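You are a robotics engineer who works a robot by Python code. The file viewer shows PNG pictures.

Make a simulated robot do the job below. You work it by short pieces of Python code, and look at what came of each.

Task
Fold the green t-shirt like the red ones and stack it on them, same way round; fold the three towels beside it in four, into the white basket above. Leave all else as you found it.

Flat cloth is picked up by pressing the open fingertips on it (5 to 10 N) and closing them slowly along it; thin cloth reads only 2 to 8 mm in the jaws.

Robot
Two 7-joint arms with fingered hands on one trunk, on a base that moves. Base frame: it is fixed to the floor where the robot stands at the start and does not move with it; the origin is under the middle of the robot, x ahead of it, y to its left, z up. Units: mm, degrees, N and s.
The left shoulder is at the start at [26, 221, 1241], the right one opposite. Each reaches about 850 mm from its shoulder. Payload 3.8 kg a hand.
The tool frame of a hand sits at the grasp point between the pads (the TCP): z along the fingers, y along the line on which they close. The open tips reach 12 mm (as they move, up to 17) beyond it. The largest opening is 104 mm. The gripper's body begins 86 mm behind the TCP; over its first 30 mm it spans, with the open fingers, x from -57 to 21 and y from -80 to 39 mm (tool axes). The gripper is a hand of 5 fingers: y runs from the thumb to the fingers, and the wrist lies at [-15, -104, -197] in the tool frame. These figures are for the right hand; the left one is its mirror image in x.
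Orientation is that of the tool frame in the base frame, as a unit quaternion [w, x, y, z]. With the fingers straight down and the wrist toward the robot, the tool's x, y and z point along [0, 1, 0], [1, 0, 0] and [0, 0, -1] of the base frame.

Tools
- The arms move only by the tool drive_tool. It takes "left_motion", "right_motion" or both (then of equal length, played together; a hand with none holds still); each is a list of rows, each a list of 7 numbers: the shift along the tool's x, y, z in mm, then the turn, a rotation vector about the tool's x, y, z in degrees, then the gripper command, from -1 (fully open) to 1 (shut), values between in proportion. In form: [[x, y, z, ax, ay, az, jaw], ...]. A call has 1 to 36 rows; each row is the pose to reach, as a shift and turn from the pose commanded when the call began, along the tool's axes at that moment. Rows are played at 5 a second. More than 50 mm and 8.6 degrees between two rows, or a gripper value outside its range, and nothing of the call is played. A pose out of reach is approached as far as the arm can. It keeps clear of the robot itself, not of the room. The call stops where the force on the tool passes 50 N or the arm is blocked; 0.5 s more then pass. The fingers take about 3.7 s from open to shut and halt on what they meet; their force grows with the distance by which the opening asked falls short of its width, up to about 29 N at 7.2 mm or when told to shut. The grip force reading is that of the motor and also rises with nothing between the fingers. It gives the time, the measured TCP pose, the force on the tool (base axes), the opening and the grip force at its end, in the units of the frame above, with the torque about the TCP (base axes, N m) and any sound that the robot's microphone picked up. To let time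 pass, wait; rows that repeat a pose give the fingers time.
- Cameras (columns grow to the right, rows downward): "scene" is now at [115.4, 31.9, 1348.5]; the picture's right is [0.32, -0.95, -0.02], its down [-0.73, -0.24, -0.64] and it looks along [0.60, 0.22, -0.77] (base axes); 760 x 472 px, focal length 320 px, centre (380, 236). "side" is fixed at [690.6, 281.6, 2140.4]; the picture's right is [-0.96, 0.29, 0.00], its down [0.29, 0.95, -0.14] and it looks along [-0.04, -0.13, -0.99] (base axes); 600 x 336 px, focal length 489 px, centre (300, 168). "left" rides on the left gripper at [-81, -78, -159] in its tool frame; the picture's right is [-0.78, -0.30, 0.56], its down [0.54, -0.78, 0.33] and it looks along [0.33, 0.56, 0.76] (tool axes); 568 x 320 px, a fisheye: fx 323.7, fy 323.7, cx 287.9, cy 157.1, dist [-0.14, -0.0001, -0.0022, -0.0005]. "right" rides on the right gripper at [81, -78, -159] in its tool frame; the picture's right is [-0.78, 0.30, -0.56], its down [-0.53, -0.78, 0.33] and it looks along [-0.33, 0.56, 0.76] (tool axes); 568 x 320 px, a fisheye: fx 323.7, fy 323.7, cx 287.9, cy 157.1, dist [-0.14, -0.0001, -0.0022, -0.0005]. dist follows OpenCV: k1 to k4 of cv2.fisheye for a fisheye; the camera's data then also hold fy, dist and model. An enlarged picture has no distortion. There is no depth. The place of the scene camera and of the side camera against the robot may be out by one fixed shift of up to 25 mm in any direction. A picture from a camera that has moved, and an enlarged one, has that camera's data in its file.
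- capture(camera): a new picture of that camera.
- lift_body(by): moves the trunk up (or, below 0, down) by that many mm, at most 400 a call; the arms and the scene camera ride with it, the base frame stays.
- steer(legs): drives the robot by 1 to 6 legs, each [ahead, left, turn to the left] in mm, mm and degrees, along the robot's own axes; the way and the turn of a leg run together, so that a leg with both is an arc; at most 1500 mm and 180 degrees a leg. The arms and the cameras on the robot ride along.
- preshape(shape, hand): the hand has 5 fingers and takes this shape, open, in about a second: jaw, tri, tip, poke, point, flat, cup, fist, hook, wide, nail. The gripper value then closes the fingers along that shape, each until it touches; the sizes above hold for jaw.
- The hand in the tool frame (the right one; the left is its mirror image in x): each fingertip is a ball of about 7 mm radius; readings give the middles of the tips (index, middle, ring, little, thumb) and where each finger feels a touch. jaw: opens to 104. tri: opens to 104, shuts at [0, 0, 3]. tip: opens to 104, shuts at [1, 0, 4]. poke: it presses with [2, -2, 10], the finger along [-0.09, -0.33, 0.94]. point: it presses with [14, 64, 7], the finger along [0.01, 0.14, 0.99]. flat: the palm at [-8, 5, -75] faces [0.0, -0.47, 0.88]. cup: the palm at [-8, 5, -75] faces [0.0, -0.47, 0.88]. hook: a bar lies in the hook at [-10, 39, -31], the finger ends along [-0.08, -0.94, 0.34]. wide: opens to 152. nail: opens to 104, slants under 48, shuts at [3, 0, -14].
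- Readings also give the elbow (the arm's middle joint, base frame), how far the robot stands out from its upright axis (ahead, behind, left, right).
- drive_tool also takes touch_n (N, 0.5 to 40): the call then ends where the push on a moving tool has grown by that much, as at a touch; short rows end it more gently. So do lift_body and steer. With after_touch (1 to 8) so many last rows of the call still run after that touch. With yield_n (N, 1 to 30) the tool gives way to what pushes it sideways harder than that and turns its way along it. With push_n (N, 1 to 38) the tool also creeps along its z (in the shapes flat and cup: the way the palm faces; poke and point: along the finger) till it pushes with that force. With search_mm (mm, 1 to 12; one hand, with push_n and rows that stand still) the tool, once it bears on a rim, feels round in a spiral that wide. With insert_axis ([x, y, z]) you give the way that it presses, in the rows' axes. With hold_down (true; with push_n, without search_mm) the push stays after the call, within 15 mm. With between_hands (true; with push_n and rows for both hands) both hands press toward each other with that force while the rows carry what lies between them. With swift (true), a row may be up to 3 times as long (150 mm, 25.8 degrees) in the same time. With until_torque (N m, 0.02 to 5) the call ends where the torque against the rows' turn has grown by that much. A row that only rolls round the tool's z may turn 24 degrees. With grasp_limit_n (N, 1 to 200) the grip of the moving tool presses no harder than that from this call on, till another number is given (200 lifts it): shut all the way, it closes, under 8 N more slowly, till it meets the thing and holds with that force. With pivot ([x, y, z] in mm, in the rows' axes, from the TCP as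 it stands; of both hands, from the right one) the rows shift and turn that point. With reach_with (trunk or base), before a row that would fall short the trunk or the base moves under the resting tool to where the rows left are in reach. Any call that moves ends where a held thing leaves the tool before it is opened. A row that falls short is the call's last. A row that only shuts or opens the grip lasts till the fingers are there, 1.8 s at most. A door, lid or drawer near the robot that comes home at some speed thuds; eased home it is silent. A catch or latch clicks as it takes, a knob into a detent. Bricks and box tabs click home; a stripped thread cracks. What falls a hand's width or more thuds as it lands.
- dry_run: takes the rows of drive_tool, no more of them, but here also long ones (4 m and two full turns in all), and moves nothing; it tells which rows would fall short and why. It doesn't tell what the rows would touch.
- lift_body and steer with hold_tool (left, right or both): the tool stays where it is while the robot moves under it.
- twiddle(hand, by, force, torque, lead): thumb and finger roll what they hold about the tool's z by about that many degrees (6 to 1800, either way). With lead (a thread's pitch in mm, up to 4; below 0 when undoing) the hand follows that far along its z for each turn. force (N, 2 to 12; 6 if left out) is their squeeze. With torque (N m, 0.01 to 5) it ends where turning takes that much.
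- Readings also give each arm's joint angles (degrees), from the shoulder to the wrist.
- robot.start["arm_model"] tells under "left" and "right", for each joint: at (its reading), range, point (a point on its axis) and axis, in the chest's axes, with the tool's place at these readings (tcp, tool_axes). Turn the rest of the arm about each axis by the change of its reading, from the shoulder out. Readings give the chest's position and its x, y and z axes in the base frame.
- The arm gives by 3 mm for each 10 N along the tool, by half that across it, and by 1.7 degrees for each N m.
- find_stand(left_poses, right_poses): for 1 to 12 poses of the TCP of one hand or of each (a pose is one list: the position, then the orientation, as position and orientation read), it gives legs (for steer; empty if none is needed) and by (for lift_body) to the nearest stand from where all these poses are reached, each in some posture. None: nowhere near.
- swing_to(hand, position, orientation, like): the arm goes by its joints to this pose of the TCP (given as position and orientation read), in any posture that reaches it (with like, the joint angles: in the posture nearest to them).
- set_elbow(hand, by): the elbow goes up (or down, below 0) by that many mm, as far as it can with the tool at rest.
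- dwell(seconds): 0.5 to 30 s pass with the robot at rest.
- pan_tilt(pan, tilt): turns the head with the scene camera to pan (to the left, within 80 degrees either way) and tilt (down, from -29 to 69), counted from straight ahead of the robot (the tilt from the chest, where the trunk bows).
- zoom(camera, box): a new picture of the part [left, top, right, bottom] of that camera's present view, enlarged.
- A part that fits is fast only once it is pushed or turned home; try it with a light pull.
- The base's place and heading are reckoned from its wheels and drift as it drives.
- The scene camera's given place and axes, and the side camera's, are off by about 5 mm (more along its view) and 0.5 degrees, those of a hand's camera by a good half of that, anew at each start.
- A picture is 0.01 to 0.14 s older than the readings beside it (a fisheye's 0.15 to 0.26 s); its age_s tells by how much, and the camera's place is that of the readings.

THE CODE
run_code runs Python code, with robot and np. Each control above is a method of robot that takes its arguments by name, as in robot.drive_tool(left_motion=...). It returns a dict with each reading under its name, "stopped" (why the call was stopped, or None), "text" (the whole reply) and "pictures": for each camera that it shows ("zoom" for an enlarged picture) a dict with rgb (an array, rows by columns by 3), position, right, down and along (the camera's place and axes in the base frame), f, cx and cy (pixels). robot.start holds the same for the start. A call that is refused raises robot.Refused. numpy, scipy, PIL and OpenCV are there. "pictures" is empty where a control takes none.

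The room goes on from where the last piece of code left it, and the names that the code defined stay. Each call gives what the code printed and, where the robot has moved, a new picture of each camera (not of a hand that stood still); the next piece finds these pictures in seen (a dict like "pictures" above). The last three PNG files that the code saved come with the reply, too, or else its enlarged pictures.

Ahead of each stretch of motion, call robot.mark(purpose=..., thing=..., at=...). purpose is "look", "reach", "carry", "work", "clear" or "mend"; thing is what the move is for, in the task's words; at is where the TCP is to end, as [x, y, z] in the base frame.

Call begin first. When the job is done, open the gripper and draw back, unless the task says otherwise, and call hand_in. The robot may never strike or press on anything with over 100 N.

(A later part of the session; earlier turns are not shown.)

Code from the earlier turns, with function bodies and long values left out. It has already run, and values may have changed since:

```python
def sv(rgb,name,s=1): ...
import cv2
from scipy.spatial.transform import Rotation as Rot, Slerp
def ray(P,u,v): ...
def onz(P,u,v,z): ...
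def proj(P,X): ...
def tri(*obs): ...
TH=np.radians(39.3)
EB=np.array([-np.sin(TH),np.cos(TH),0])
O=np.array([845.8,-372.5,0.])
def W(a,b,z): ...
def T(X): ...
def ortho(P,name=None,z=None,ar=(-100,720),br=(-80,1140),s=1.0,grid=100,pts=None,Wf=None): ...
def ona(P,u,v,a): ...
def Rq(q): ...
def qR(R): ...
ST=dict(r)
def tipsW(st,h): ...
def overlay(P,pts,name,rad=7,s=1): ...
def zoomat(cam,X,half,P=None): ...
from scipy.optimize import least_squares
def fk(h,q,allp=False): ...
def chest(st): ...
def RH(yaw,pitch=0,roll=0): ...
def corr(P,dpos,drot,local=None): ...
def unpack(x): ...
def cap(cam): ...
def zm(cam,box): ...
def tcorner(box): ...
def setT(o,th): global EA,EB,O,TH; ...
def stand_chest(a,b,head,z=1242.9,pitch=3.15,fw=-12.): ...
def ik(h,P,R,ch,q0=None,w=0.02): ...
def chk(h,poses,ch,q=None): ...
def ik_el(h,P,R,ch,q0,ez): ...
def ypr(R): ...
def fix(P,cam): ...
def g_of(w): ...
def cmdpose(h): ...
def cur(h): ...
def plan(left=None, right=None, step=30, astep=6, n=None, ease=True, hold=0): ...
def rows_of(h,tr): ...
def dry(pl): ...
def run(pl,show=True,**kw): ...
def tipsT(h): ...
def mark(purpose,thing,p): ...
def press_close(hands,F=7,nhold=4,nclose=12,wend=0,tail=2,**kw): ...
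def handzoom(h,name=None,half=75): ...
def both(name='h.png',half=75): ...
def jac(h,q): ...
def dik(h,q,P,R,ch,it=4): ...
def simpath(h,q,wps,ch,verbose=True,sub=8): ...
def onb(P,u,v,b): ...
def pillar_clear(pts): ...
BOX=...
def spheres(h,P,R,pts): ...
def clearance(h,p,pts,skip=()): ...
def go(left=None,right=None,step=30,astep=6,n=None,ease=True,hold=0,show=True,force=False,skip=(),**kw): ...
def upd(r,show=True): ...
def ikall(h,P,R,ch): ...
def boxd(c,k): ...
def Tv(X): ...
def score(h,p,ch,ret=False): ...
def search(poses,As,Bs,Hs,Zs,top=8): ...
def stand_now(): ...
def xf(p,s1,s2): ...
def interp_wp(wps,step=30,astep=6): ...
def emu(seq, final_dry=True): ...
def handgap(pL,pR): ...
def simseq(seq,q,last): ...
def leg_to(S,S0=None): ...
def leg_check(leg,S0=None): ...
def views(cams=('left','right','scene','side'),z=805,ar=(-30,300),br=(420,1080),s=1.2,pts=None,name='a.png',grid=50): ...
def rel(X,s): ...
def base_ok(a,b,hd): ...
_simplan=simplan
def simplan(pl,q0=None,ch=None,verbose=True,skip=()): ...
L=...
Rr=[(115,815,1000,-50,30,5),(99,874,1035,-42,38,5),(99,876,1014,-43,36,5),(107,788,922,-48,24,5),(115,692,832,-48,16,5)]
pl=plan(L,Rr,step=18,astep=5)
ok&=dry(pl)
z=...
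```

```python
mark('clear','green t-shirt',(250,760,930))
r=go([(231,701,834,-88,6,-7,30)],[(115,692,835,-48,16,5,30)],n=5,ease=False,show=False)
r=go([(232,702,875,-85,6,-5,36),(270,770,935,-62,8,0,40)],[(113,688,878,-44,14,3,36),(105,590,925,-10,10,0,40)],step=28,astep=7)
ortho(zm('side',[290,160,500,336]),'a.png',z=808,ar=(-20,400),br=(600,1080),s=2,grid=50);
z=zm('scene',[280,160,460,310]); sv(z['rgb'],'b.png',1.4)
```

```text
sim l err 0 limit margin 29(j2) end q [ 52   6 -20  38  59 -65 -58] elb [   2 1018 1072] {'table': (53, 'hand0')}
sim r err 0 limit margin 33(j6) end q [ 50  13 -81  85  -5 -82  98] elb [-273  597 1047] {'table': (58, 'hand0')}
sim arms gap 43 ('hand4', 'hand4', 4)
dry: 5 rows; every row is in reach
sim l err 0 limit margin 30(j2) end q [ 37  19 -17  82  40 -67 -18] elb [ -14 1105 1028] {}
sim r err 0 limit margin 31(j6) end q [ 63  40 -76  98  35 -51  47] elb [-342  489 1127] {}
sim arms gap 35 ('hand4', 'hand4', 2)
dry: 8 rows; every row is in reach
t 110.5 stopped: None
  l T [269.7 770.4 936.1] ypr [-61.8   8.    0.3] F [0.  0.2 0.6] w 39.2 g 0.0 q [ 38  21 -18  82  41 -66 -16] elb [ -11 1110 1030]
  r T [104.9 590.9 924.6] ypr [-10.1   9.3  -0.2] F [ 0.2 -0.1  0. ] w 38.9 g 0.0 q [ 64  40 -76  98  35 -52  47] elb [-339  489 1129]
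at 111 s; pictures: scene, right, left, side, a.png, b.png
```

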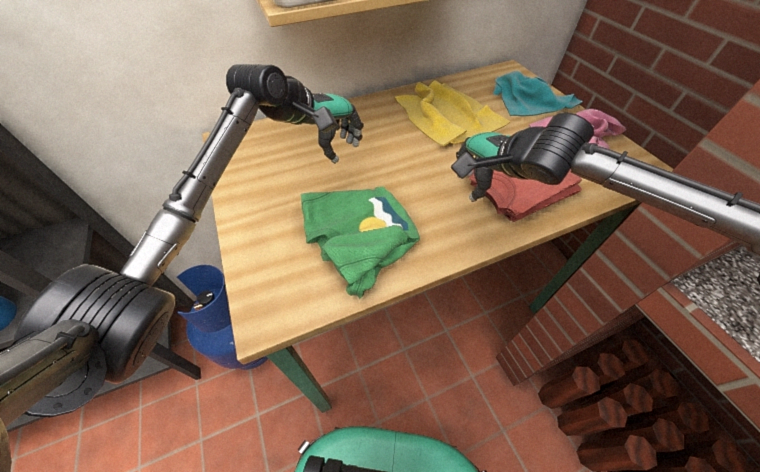

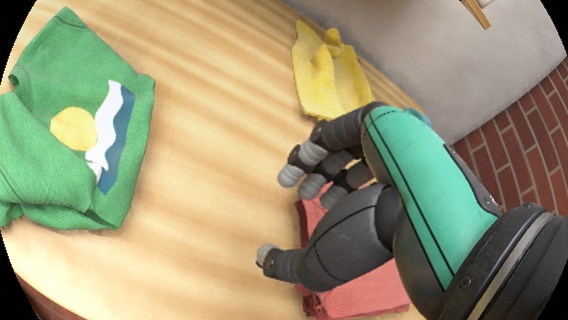

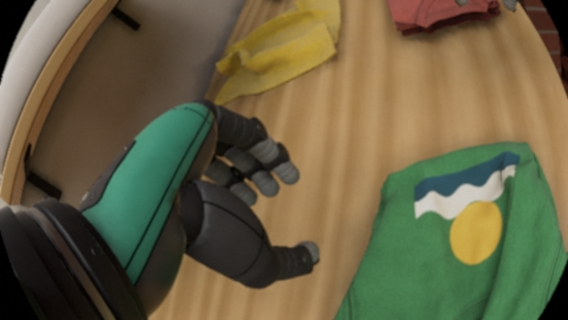

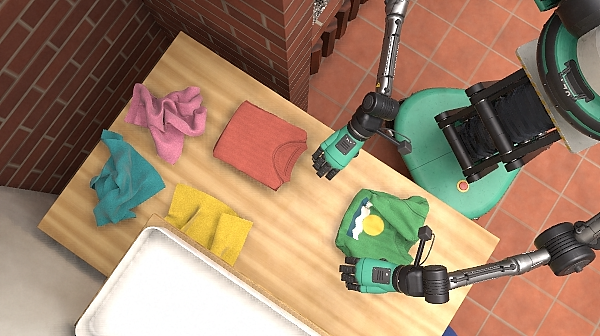

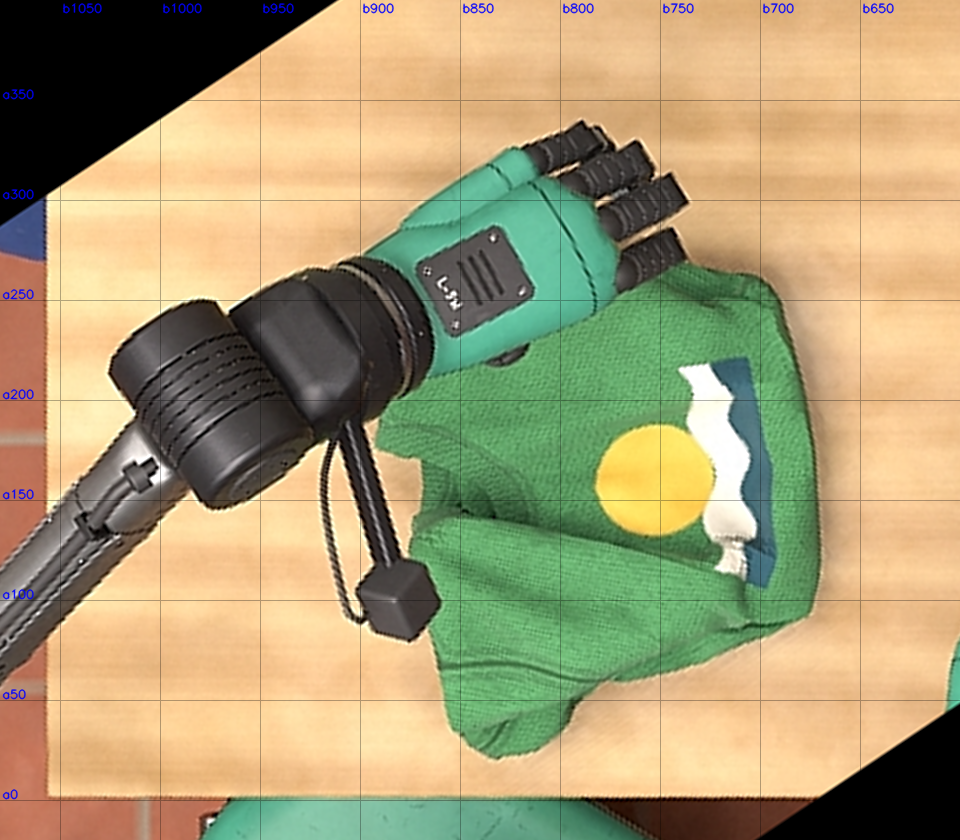

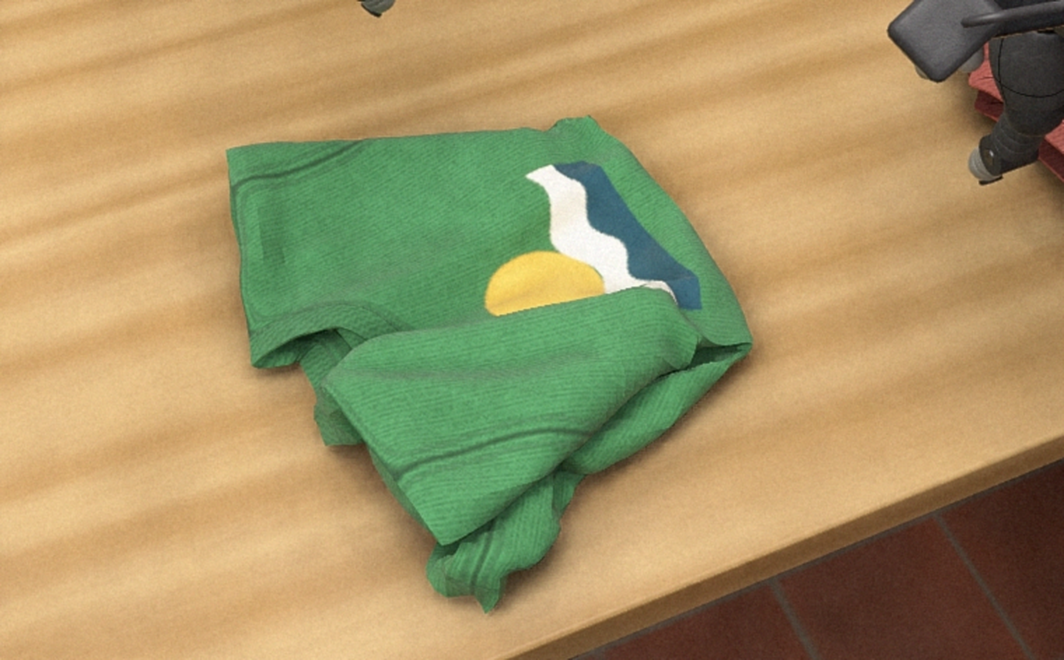

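```python
zA=zm('scene',[310,225,400,300]); sv(zA['rgb'],'a.png',1.4)
zB=zm('side',[385,180,445,240]); sv(zB['rgb'],'b.png',1.8)
zC=zm('right',[0,0,160,240]); sv(zC['rgb'],'c.png',1.6)
```

```text
at 111 s; pictures: a.png, b.png, c.png
```

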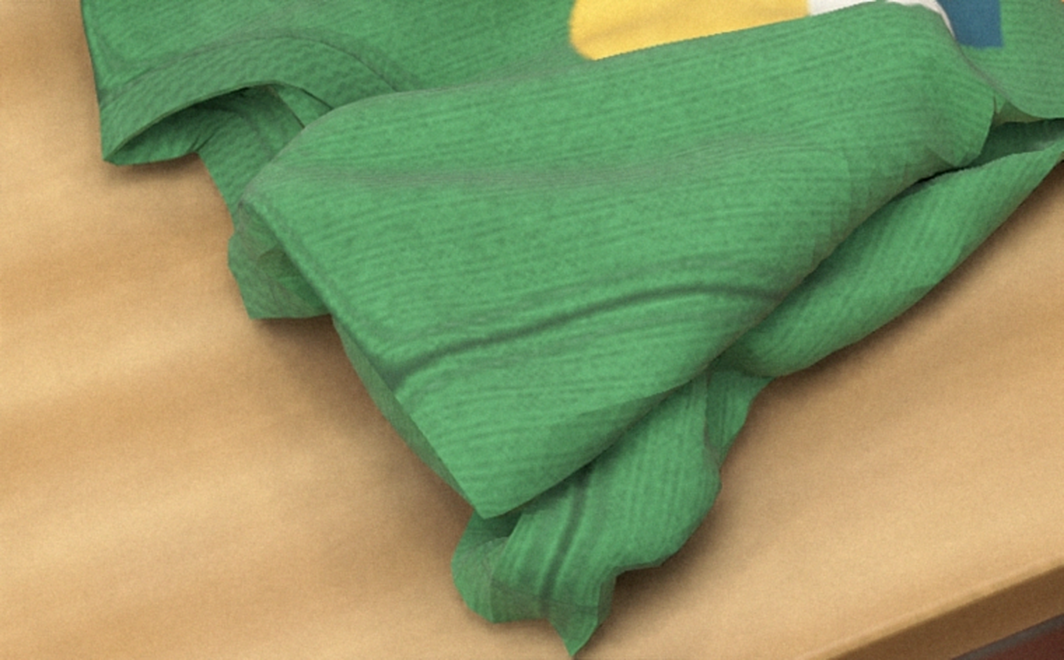

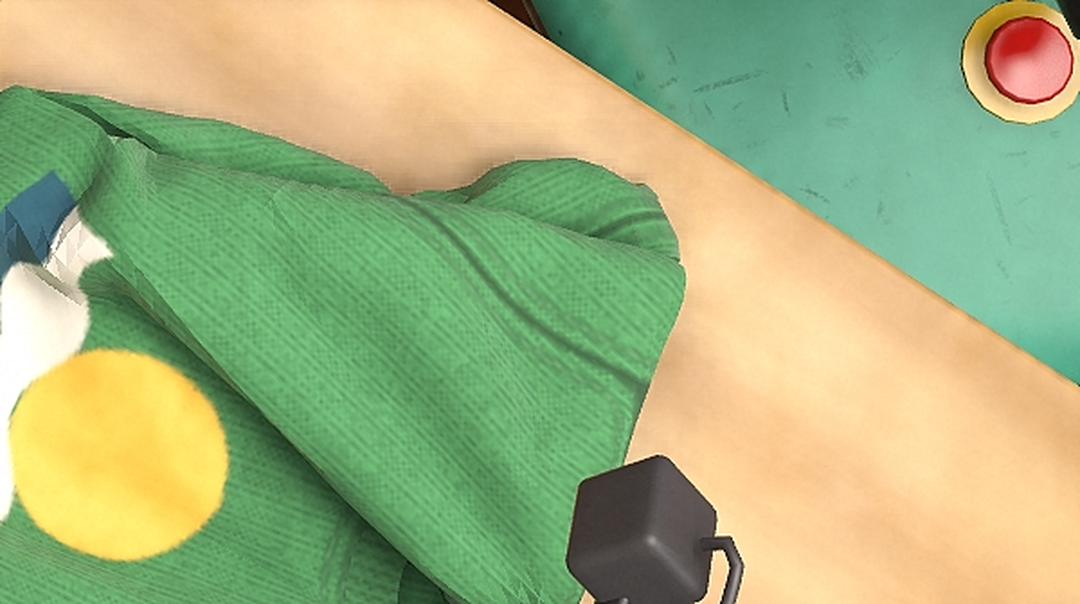

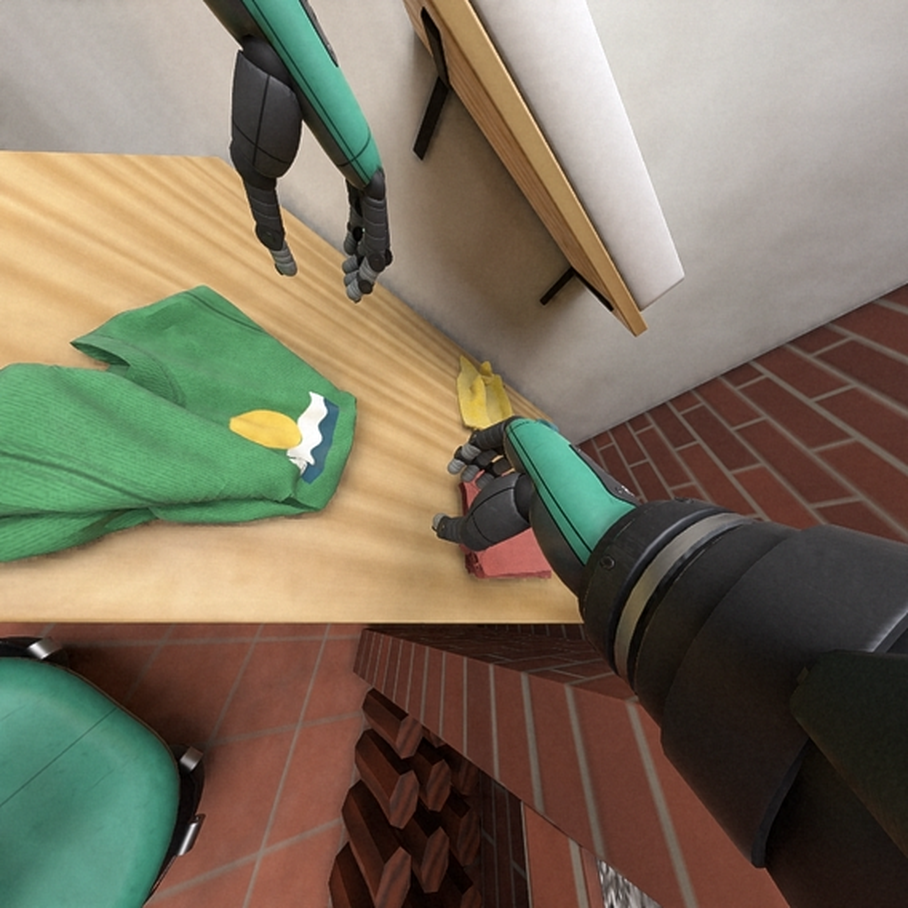

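```python
for n,a,b in [('near seam',(395,385),(645,388)),('near corner',(485,515),(684,268))]:
    X,e=tri((zA,a[0]/1.4,a[1]/1.4),(zB,b[0]/1.8,b[1]/1.8)); print(n,T(X),e)
P=cap('scene')
print('corners',T(onz(P,238,361.5,800)),T(onz(P,203.5,132,800)),T(onz(P,672,169,800)),T(onz(P,515,60,800)))
views(cams=('left','right','scene','side'),br=(640,1080),ar=(-30,380),z=806,s=1.6,pts=[(0,1060)])
```

```text
near seam [ 72.  856.  838.2] [0.7 0.7]
near corner [ 38.8 848.6 833.4] [0.6 0.6]
corners [  -6.4 1062.4  800. ] [ 670.6 1063.   800. ] [ 43.3   7.3 800. ] [667.1   6.  800. ]
at 111 s; pictures: a.png
```

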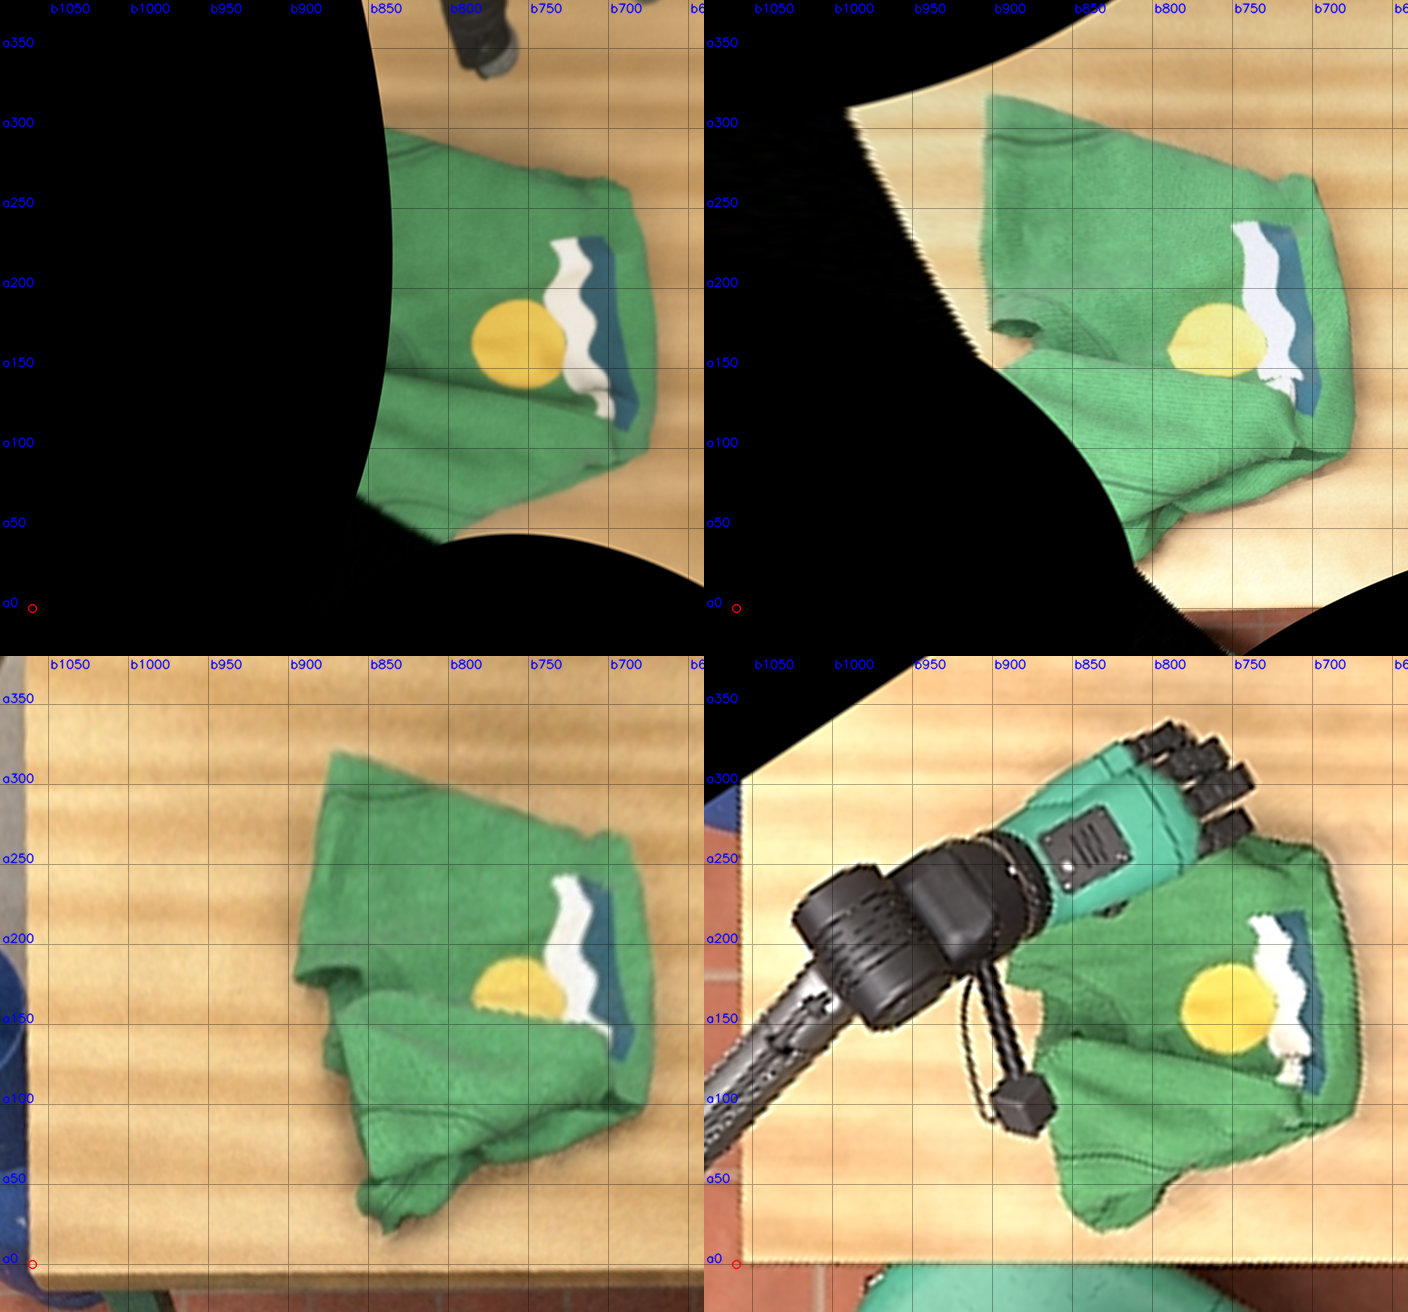

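```python
flip=[('left',(80,850,828,-78,30,0)),('right',(280,880,814,75,-20,0)),
      ('left',(85,1005,1230,-60,55,0)),('right',(365,1005,1230,65,55,0)),
      ('left',(90,800,1020,-70,15,0)),('right',(365,800,1020,65,40,0)),
      ('left',(105,595,825,-70,-15,0)),('right',(385,595,825,65,25,0))]
sides=[('right',(480,665,812,0,10,0)),('left',(395,975,812,0,0,0)),('right',(20,665,812,0,0,0)),('left',(95,975,812,0,0,0))]
for s in search(flip,range(-310,-239,15),range(740,940,20),range(-15,21,5),(1243,1180,1120),top=8): print([float(x) for x in s])
print()
for s in search(sides,range(-310,-239,15),range(740,940,20),(0,),(1243,1180,1120,1060),top=6): print([float(x) for x in s])
```

```text
[18.2, -280.0, 740.0, 10.0, 1120.0]
[16.9, -265.0, 740.0, 10.0, 1120.0]
[16.9, -280.0, 760.0, 5.0, 1120.0]
[16.4, -265.0, 740.0, 10.0, 1180.0]
[16.3, -280.0, 780.0, 5.0, 1120.0]
[15.2, -265.0, 760.0, 10.0, 1120.0]
[15.0, -250.0, 760.0, 10.0, 1120.0]
[15.0, -280.0, 740.0, 10.0, 1180.0]

[4.9, -250.0, 920.0, 0.0, 1243.0]
[4.9, -250.0, 820.0, 0.0, 1243.0]
[4.3, -250.0, 900.0, 0.0, 1243.0]
[4.3, -250.0, 840.0, 0.0, 1243.0]
[4.0, -250.0, 880.0, 0.0, 1243.0]
[4.0, -250.0, 860.0, 0.0, 1243.0]
at 111 s; pictures: none, as the robot has not moved
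```

```python
mark('mend','green t-shirt',(300,775,925))
upd(robot.set_elbow(hand='right',by=-90),False)
S4=(-275,790,4); lg=leg_to(S4)
if leg_check(lg):
    r=upd(robot.steer(legs=[lg])); print(stand_now())
    r=upd(robot.lift_body(by=-100,hold_tool='both')); print(T(ST['chest position']),ST['chest axes'],ST['trunk travel left (down, up)'],ST['stands out'])
    r=upd(robot.pan_tilt(pan=0,tilt=50),False)
```

```text
leg [ 108.9 -132.5   34.7] ends [-275.  790.    4.] base gap 71 {'pillar': (72, 'right', 'upper')}
t 113.9 stopped: None
  l T [ 327. 1027.  936.] ypr [-25.4   8.    0.2] F [-0.1  0.2  0.4] w 39.2 g 0.1 q [ 38  21 -18  82  41 -66 -16] elb [-101 1133 1030]
  r T [302.2 784.6 925. ] ypr [26.4  9.8 -0.1] F [0.1 0.1 0.2] w 38.9 g 0.0 q [ 39  28 -43  98  26 -62  25] elb [ -39  479 1036]
(np.float64(-273.1012003197556), np.float64(798.9143299709237), np.float64(5.739746939551864))
t 116.1 stopped: None
  l T [ 327.1 1026.   936.7] ypr [-25.4   8.    0.4] F [-0.1  0.2  0.5] w 39.2 g 0.0 q [ 48  23 -16  95  43 -82  -9] elb [ -59 1149  944]
  r T [302.1 783.  925.8] ypr [26.3  9.9 -0.2] F [-0.1 -0.3  0.2] w 38.9 g 0.1 q [ 50  29 -38 110  31 -79  26] elb [  7 478 952]
[-258.8  798.  1142.3] [[0.699, 0.6987, -0.1525], [-0.707, 0.7072, 0.0], [0.1079, 0.1078, 0.9883]] [-214.0, 242.0] [690.0, 360.0, 400.0, 420.0]
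at 117 s; pictures: scene, right, left, side
```

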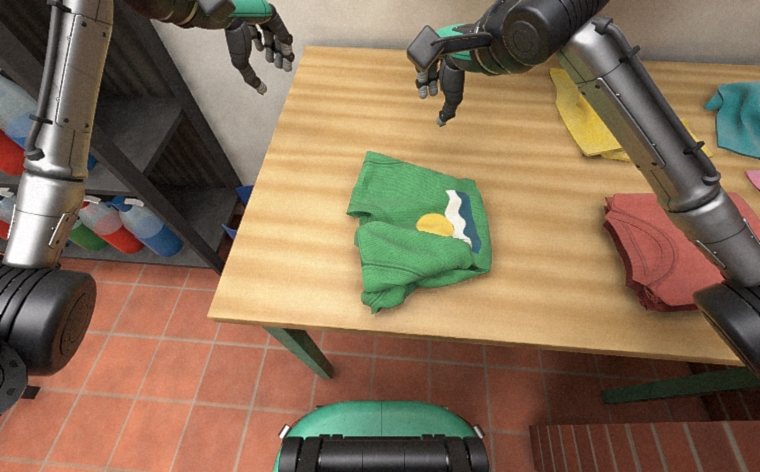

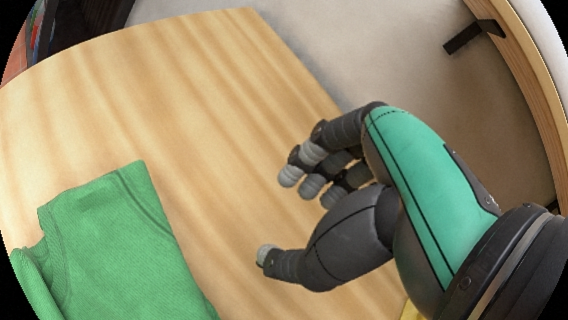

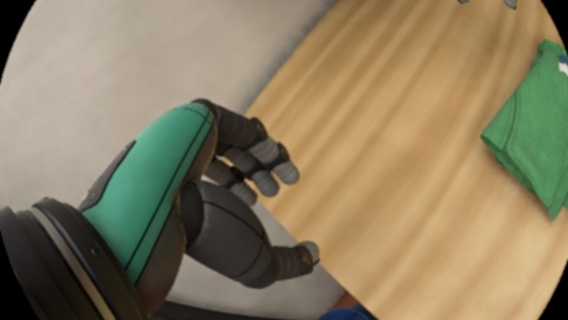

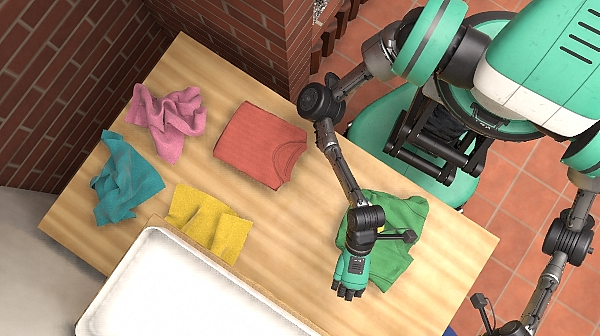

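```python
BOX['red']=((45,275,790),(250,505,835))
def stand_chest(a,b,head,z=1242.9):
    dz=1242.9-z; pitch=3.15+0.056*dz; fw=-12+0.26*dz
    Rz=Rot.from_euler('z',np.degrees(TH)+head,degrees=True).as_matrix()
    return W(a,b,z)+Rz@np.array([fw,0,0]), Rz@Rot.from_euler('y',pitch,degrees=True).as_matrix()
zl=zm('left',[470,90,568,220]); sv(zl['rgb'],'b.png',1.6)
zs=zm('scene',[335,140,500,320]); sv(zs['rgb'],'c.png',1.6)
views(cams=('left','right','scene','side'),br=(640,1100),ar=(-30,700),z=800,s=1.1,pts=[(0,1060),(670,1060)])
```

```text
at 117 s; pictures: b.png, c.png, a.png
```

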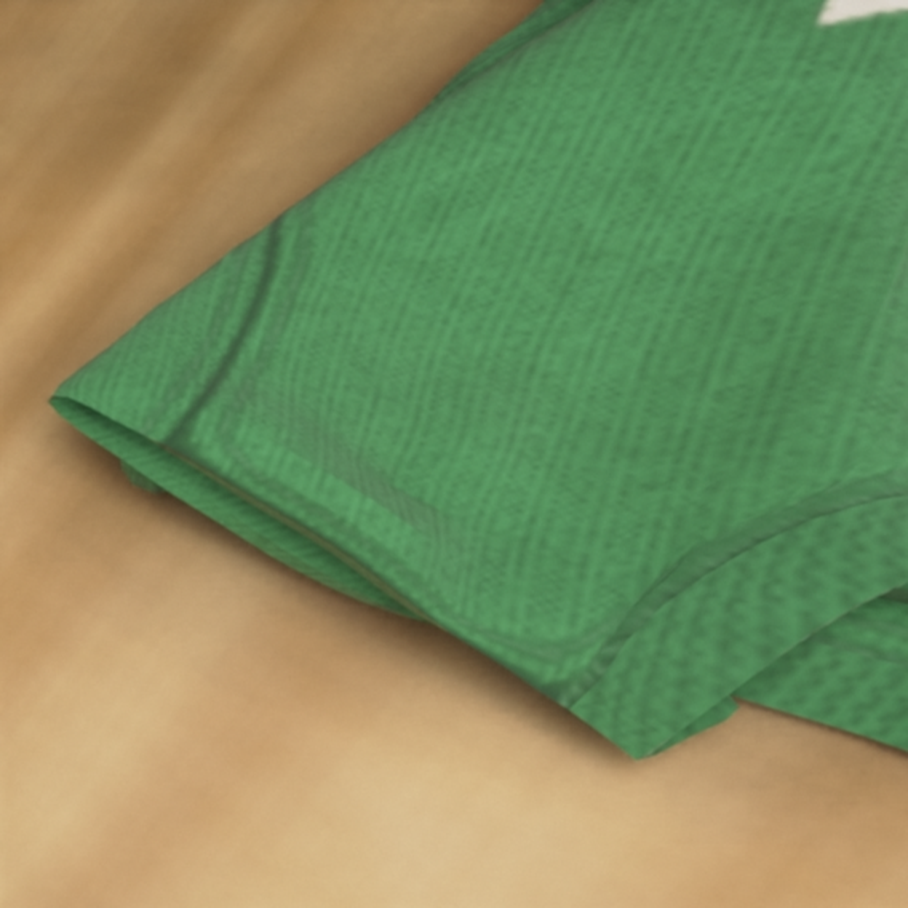

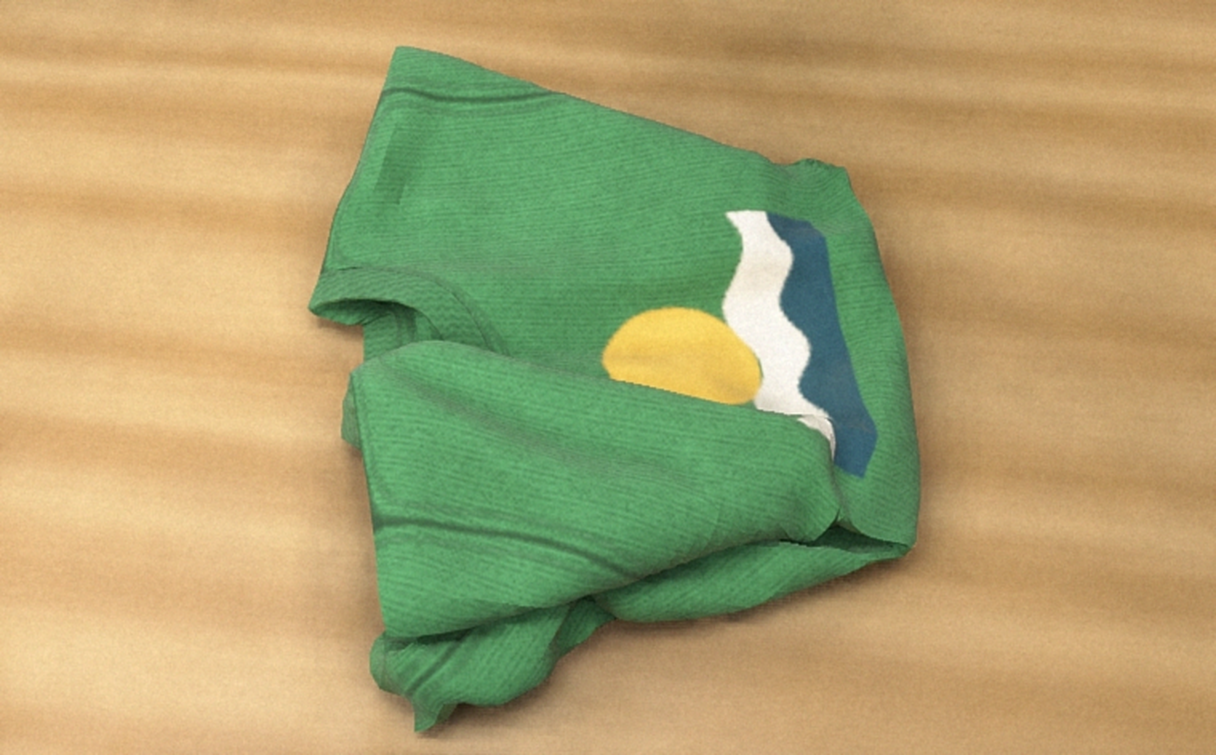

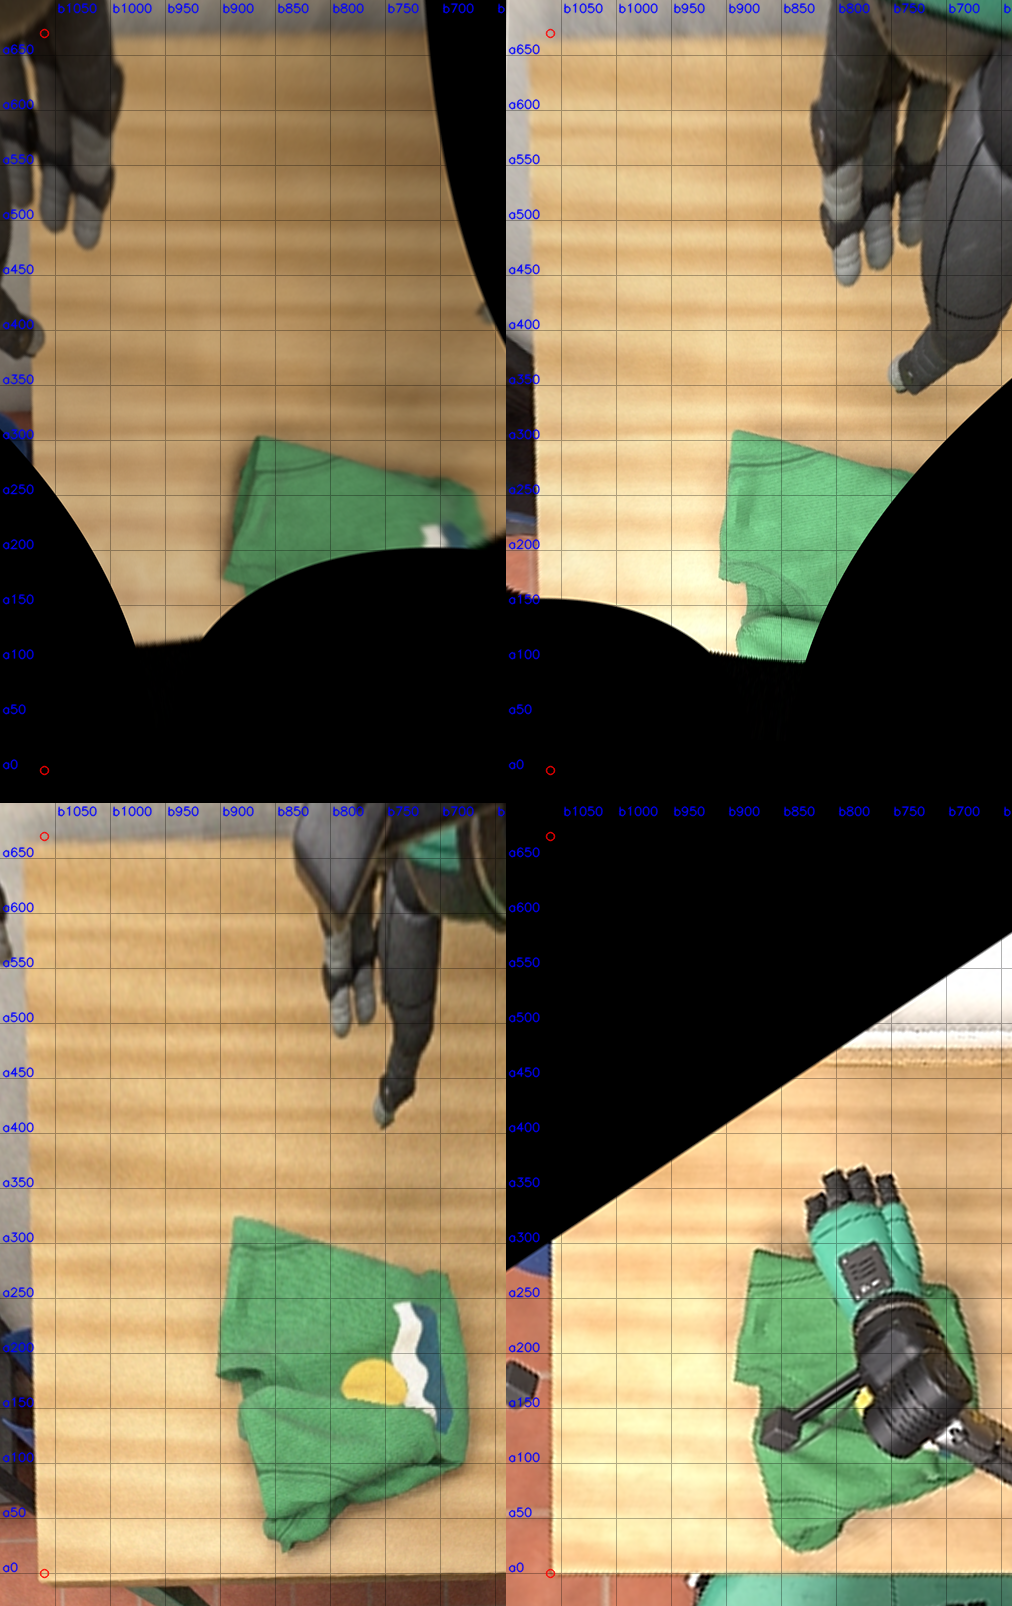

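```python
def edge_obs(P):
    lab=cv2.cvtColor(cv2.GaussianBlur(np.ascontiguousarray(P['rgb']),(0,0),0.6),cv2.COLOR_RGB2LAB).astype(np.float32); H,Wd=lab.shape[:2]; out=[]
    d=np.arange(-40,30.1,0.5)
    edges=[((0,b),(-1,0)) for b in range(40,1050,15)]+[((a,1060),(0,1)) for a in range(15,660,12)]+[((670,b),(1,0)) for b in range(520,1050,20)]+[((a,0),(0,-1)) for a in range(15,660,20)]
    for (a,b),n in edges:
        X=np.array([W(a+n[0]*t,b+n[1]*t,799) for t in d]); uv=proj(P,X).astype(np.float32)
        if uv[:,0].min()<3 or uv[:,1].min()<3 or uv[:,0].max()>Wd-4 or uv[:,1].max()>H-4: continue
        pr=cv2.remap(lab,uv[None,:,0],uv[None,:,1],cv2.INTER_LINEAR)[0]; m=pr[:25].mean(0)
        if not(m[2]>145 and 128<m[1]<146 and m[0]>110): continue
        g=np.linalg.norm(pr[4:]-pr[:-4],axis=1); dd=d[2:-2]; g[dd<-28]=0
        if g.max()<9: continue
        i=np.argmax(g>0.55*g.max())
        while i+1<len(g) and g[i+1]>g[i]: i+=1
        out.append((a,b,n[0],n[1],dd[i]))
    return np.array(out).reshape(-1,5)
def fit_reg(ob):
    f=lambda x:(x[0]-x[2]*np.radians(1)*(ob[:,1]-800))*ob[:,2]+(x[1]+x[2]*np.radians(1)*(ob[:,0]-200))*ob[:,3]-ob[:,4]
    s=least_squares(lambda x:np.r_[f(x),x*[.02,.02,.2]],np.zeros(3),loss='cauchy',f_scale=2); return s.x,np.median(np.abs(f(s.x)))
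def register(cams=('scene','left','right'),apply=True):
    al=[]
    for c in cams:
        ob=edge_obs(cap(c))
        if len(ob)>3:
            x,e=fit_reg(ob); print(c,'n',[(int((ob[:,2]==-1).sum())),int((ob[:,3]==1).sum()),int((ob[:,2]==1).sum()),int((ob[:,3]==-1).sum())],'da,db,dth',np.round(x,2).tolist(),'res %.1f'%e); al.append(ob)
    x,e=fit_reg(np.vstack(al)); print('all',np.round(x,2).tolist(),e)
    if apply:
        c=W(200+x[0],800+x[1],0); th=TH+np.radians(x[2]); setT(c,th); setT(W(-200,-800,0),th)
    return x
register(('side',),False); register(); register(apply=False)
```

```text
side n [46, 11, 0, 25] da,db,dth [-0.05, -2.27, -0.05] res 0.4
all [-0.05, -2.27, -0.05] 0.3915665500122561
scene n [41, 43, 6, 0] da,db,dth [-2.13, 11.03, 1.14] res 0.4
left n [0, 14, 1, 0] da,db,dth [0.63, 8.96, 0.94] res 0.4
right n [0, 23, 2, 0] da,db,dth [-0.65, 12.76, 1.15] res 0.4
all [-2.05, 11.33, 1.13] 0.5371611879979127
scene n [39, 51, 5, 0] da,db,dth [-0.2, -0.39, 0.03] res 0.3
left n [0, 14, 1, 0] da,db,dth [18.57, -24.23, 8.01] res 4.3
right n [0, 20, 1, 0] da,db,dth [0.94, 1.52, -0.03] res 0.5
all [-0.22, -0.07, 0.05] 0.5264761894354913
at 117 s; pictures: none, as the robot has not moved
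```

```python
setT(O+2*EB,TH)
_eo=edge_obs
def edge_obs(P):
    ob=_eo(P); ob[:,4]+=2*ob[:,3]; return ob
for n,a,b in [('far seam',(175,445),(385,95)),('far corner',(50,400),(398,47)),('collar tip',(637,757),(309,306))]:
    X,e=tri((zl,a[0]/1.6,a[1]/1.6),(zs,b[0]/1.6,b[1]/1.6)); print(n,T(X),e)
zB=zm('side',[385,180,445,240])
for n,a,b in [('near seam',(374,522),(645,388)),('near corner',(387,638),(684,268))]:
    X,e=tri((zs,a[0]/1.6,a[1]/1.6),(zB,b[0]/1.8,b[1]/1.8)); print(n,T(X),e)
L=[(230,990,925,-50,15,0,44),(100,915,875,-72,28,0,44),(88,885,842,-78,32,0,44)]
Rr=[(292,820,905,50,6,0,36),(278,868,850,72,1,0,34),(277,872,826,76,0,0,34)]
pl=plan(L,Rr,step=30,astep=7); print(simplan(pl)[0],dry(pl))
```

```text
far seam [264.7 867.9 833.5] [0.2 0.2]
far corner [295.2 865.6 830.3] [0.3 0.3]
collar tip [178.4 888.4 808.8] [0.2 0.2]
near seam [ 72.7 851.8 845.1] [1.8 1.8]
near corner [ 38.5 845.1 835.4] [2.4 2.4]
sim l err 0 limit margin 16(j4) end q [  1  23  -4 122  85 -77 -62] elb [-251 1128  865] {'table': (52, 'hand3')}
sim r err 0 limit margin 35(j4) end q [ 58  15 -49  79  62 -71 -29] elb [ 35 540 963] {'table': (48, 'hand0'), 'red': (57, 'upper')}
dry: 12 rows; every row is in reach
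True True
at 117 s; pictures: scene, side, 245_zoom.png
```

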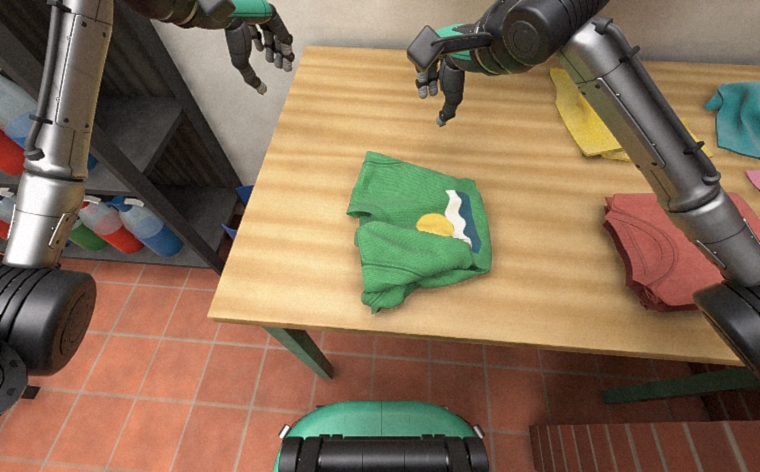

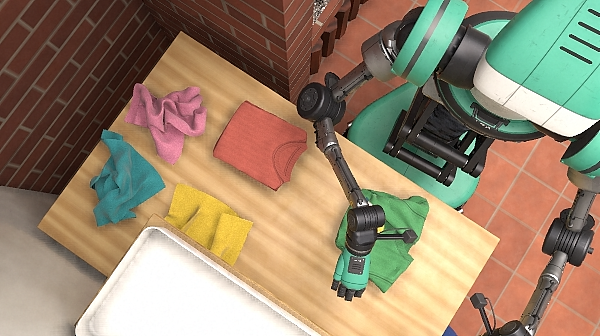

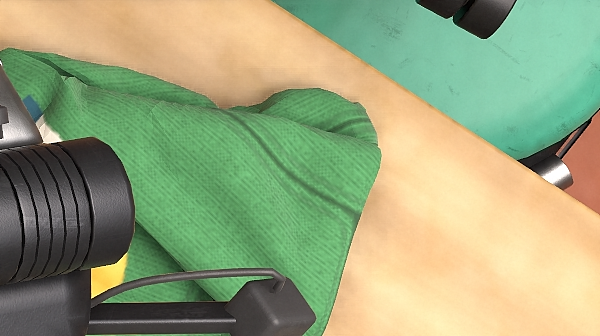

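```python
mark('mend','green t-shirt',(80,848,832))
L=[(230,1000,920,-48,15,0,44),(110,935,862,-74,30,0,46)]
Rr=[(285,825,915,52,-2,0,40),(266,872,880,76,-26,0,40)]
r=go(L,Rr,step=30,astep=7)
z1=zm('left',[230,30,500,300]); z2=zm('right',[150,130,340,320])
sv(np.hstack([z1['rgb'],z2['rgb']]),'a.png',1.4)
```

```text
sim l err 0 limit margin 23(j4) end q [  4  26   2 121  88 -80 -59] elb [-238 1146  873] {}
sim r err 0 limit margin 19(j6) end q [ 75   2 -57  64  57 -95 -21] elb [  73  614 1033] {'red': (57, 'upper')}
dry: 11 rows; every row is in reach
t 120.0 stopped: None
  l T [109.7 934.5 862.7] ypr [-73.9  30.1   0. ] F [-0.4  0.5  0. ] w 45.4 g 0.0 q [  4  25   3 121  88 -80 -58] elb [-237 1143  869]
  r T [265.8 872.3 879.9] ypr [ 75.8 -25.9  -0.1] F [-0.3 -0.   0.1] w 38.9 g 0.1 q [ 75   2 -56  64  56 -96 -21] elb [  73  615 1030]
at 120 s; pictures: scene, right, left, side, a.png
```

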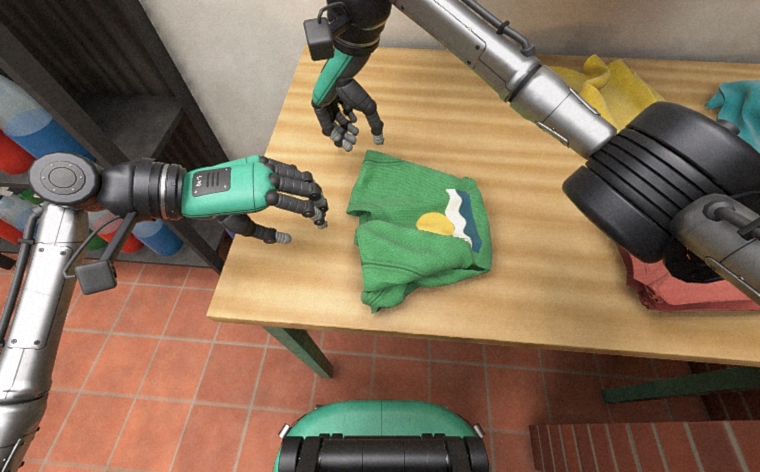

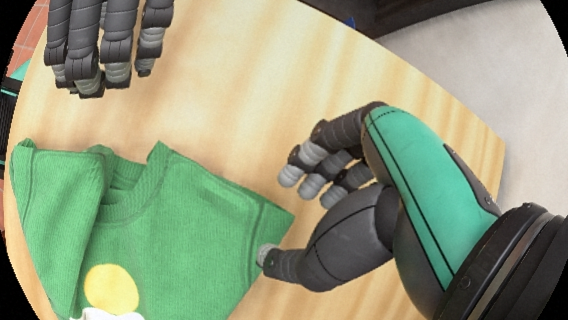

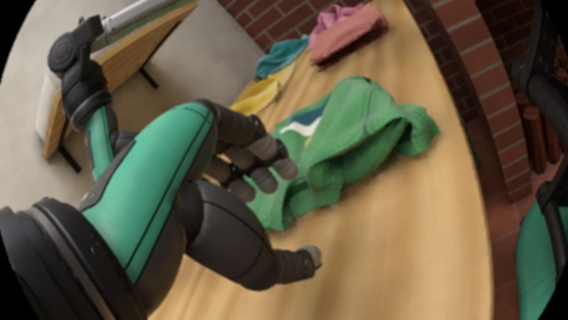

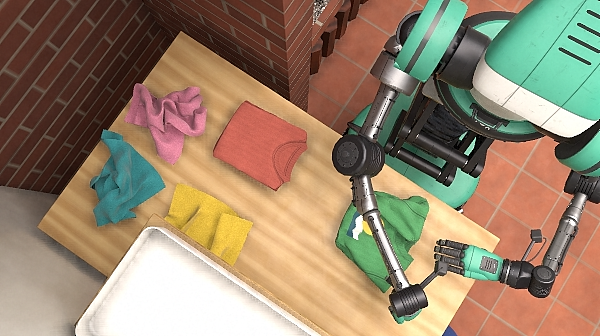

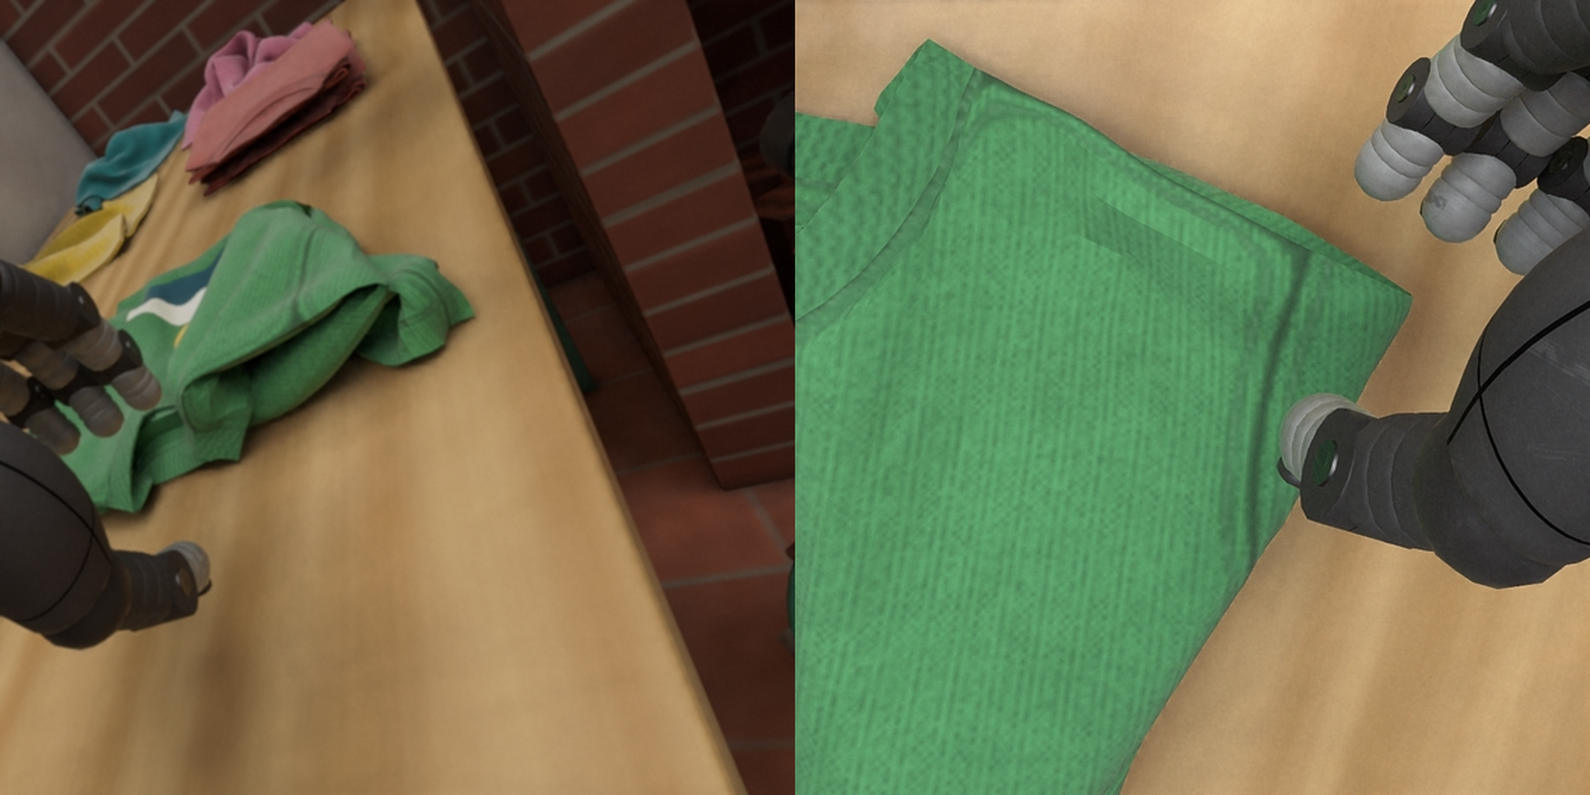

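```python
zs2=zm('scene',[335,140,500,320]); sv(zs2['rgb'],'b.png',1.6)
for n,a,b in [('near seam',(297,313),(374,522)),('near corner',(385,287),(387,638)),('pleat top',(187,388),(351,375))]:
    X,e=tri((z1,a[0]/1.4,a[1]/1.4),(zs2,b[0]/1.6,b[1]/1.6)); print(n,T(X),e)
for n,a,b in [('far seam',(1311-795,250),(385,95)),('far corner',(1411-795,295),(398,47)),('collar',(928-795,39),(309,306))]:
    X,e=tri((z2,a[0]/1.4,a[1]/1.4),(zs2,b[0]/1.6,b[1]/1.6)); print(n,T(X),e)
print('sleeve edge under near',[onb(z1,u/1.4,v/1.4,858) for u,v in [(300,400),(345,355),(255,372),(245,347)]])
```

```text
near seam [ 72.4 849.8 845.6] [1.3 1.3]
near corner [ 40.  842.5 834.9] [2.5 2.5]
pleat top [126.3 863.8 843.7] [0.8 0.8]
far seam [274.6 869.8 820.1] [0.7 0.7]
far corner [303.2 866.6 819.3] [0.2 0.2]
collar [179.6 889.7 803.8] [0.9 0.9]
sleeve edge under near [array([ 92.1, 858. , 812.3]), array([ 64.9, 858. , 824.7]), array([100.1, 858. , 834. ]), array([ 96.4, 858. , 846.9])]
at 120 s; pictures: b.png
```

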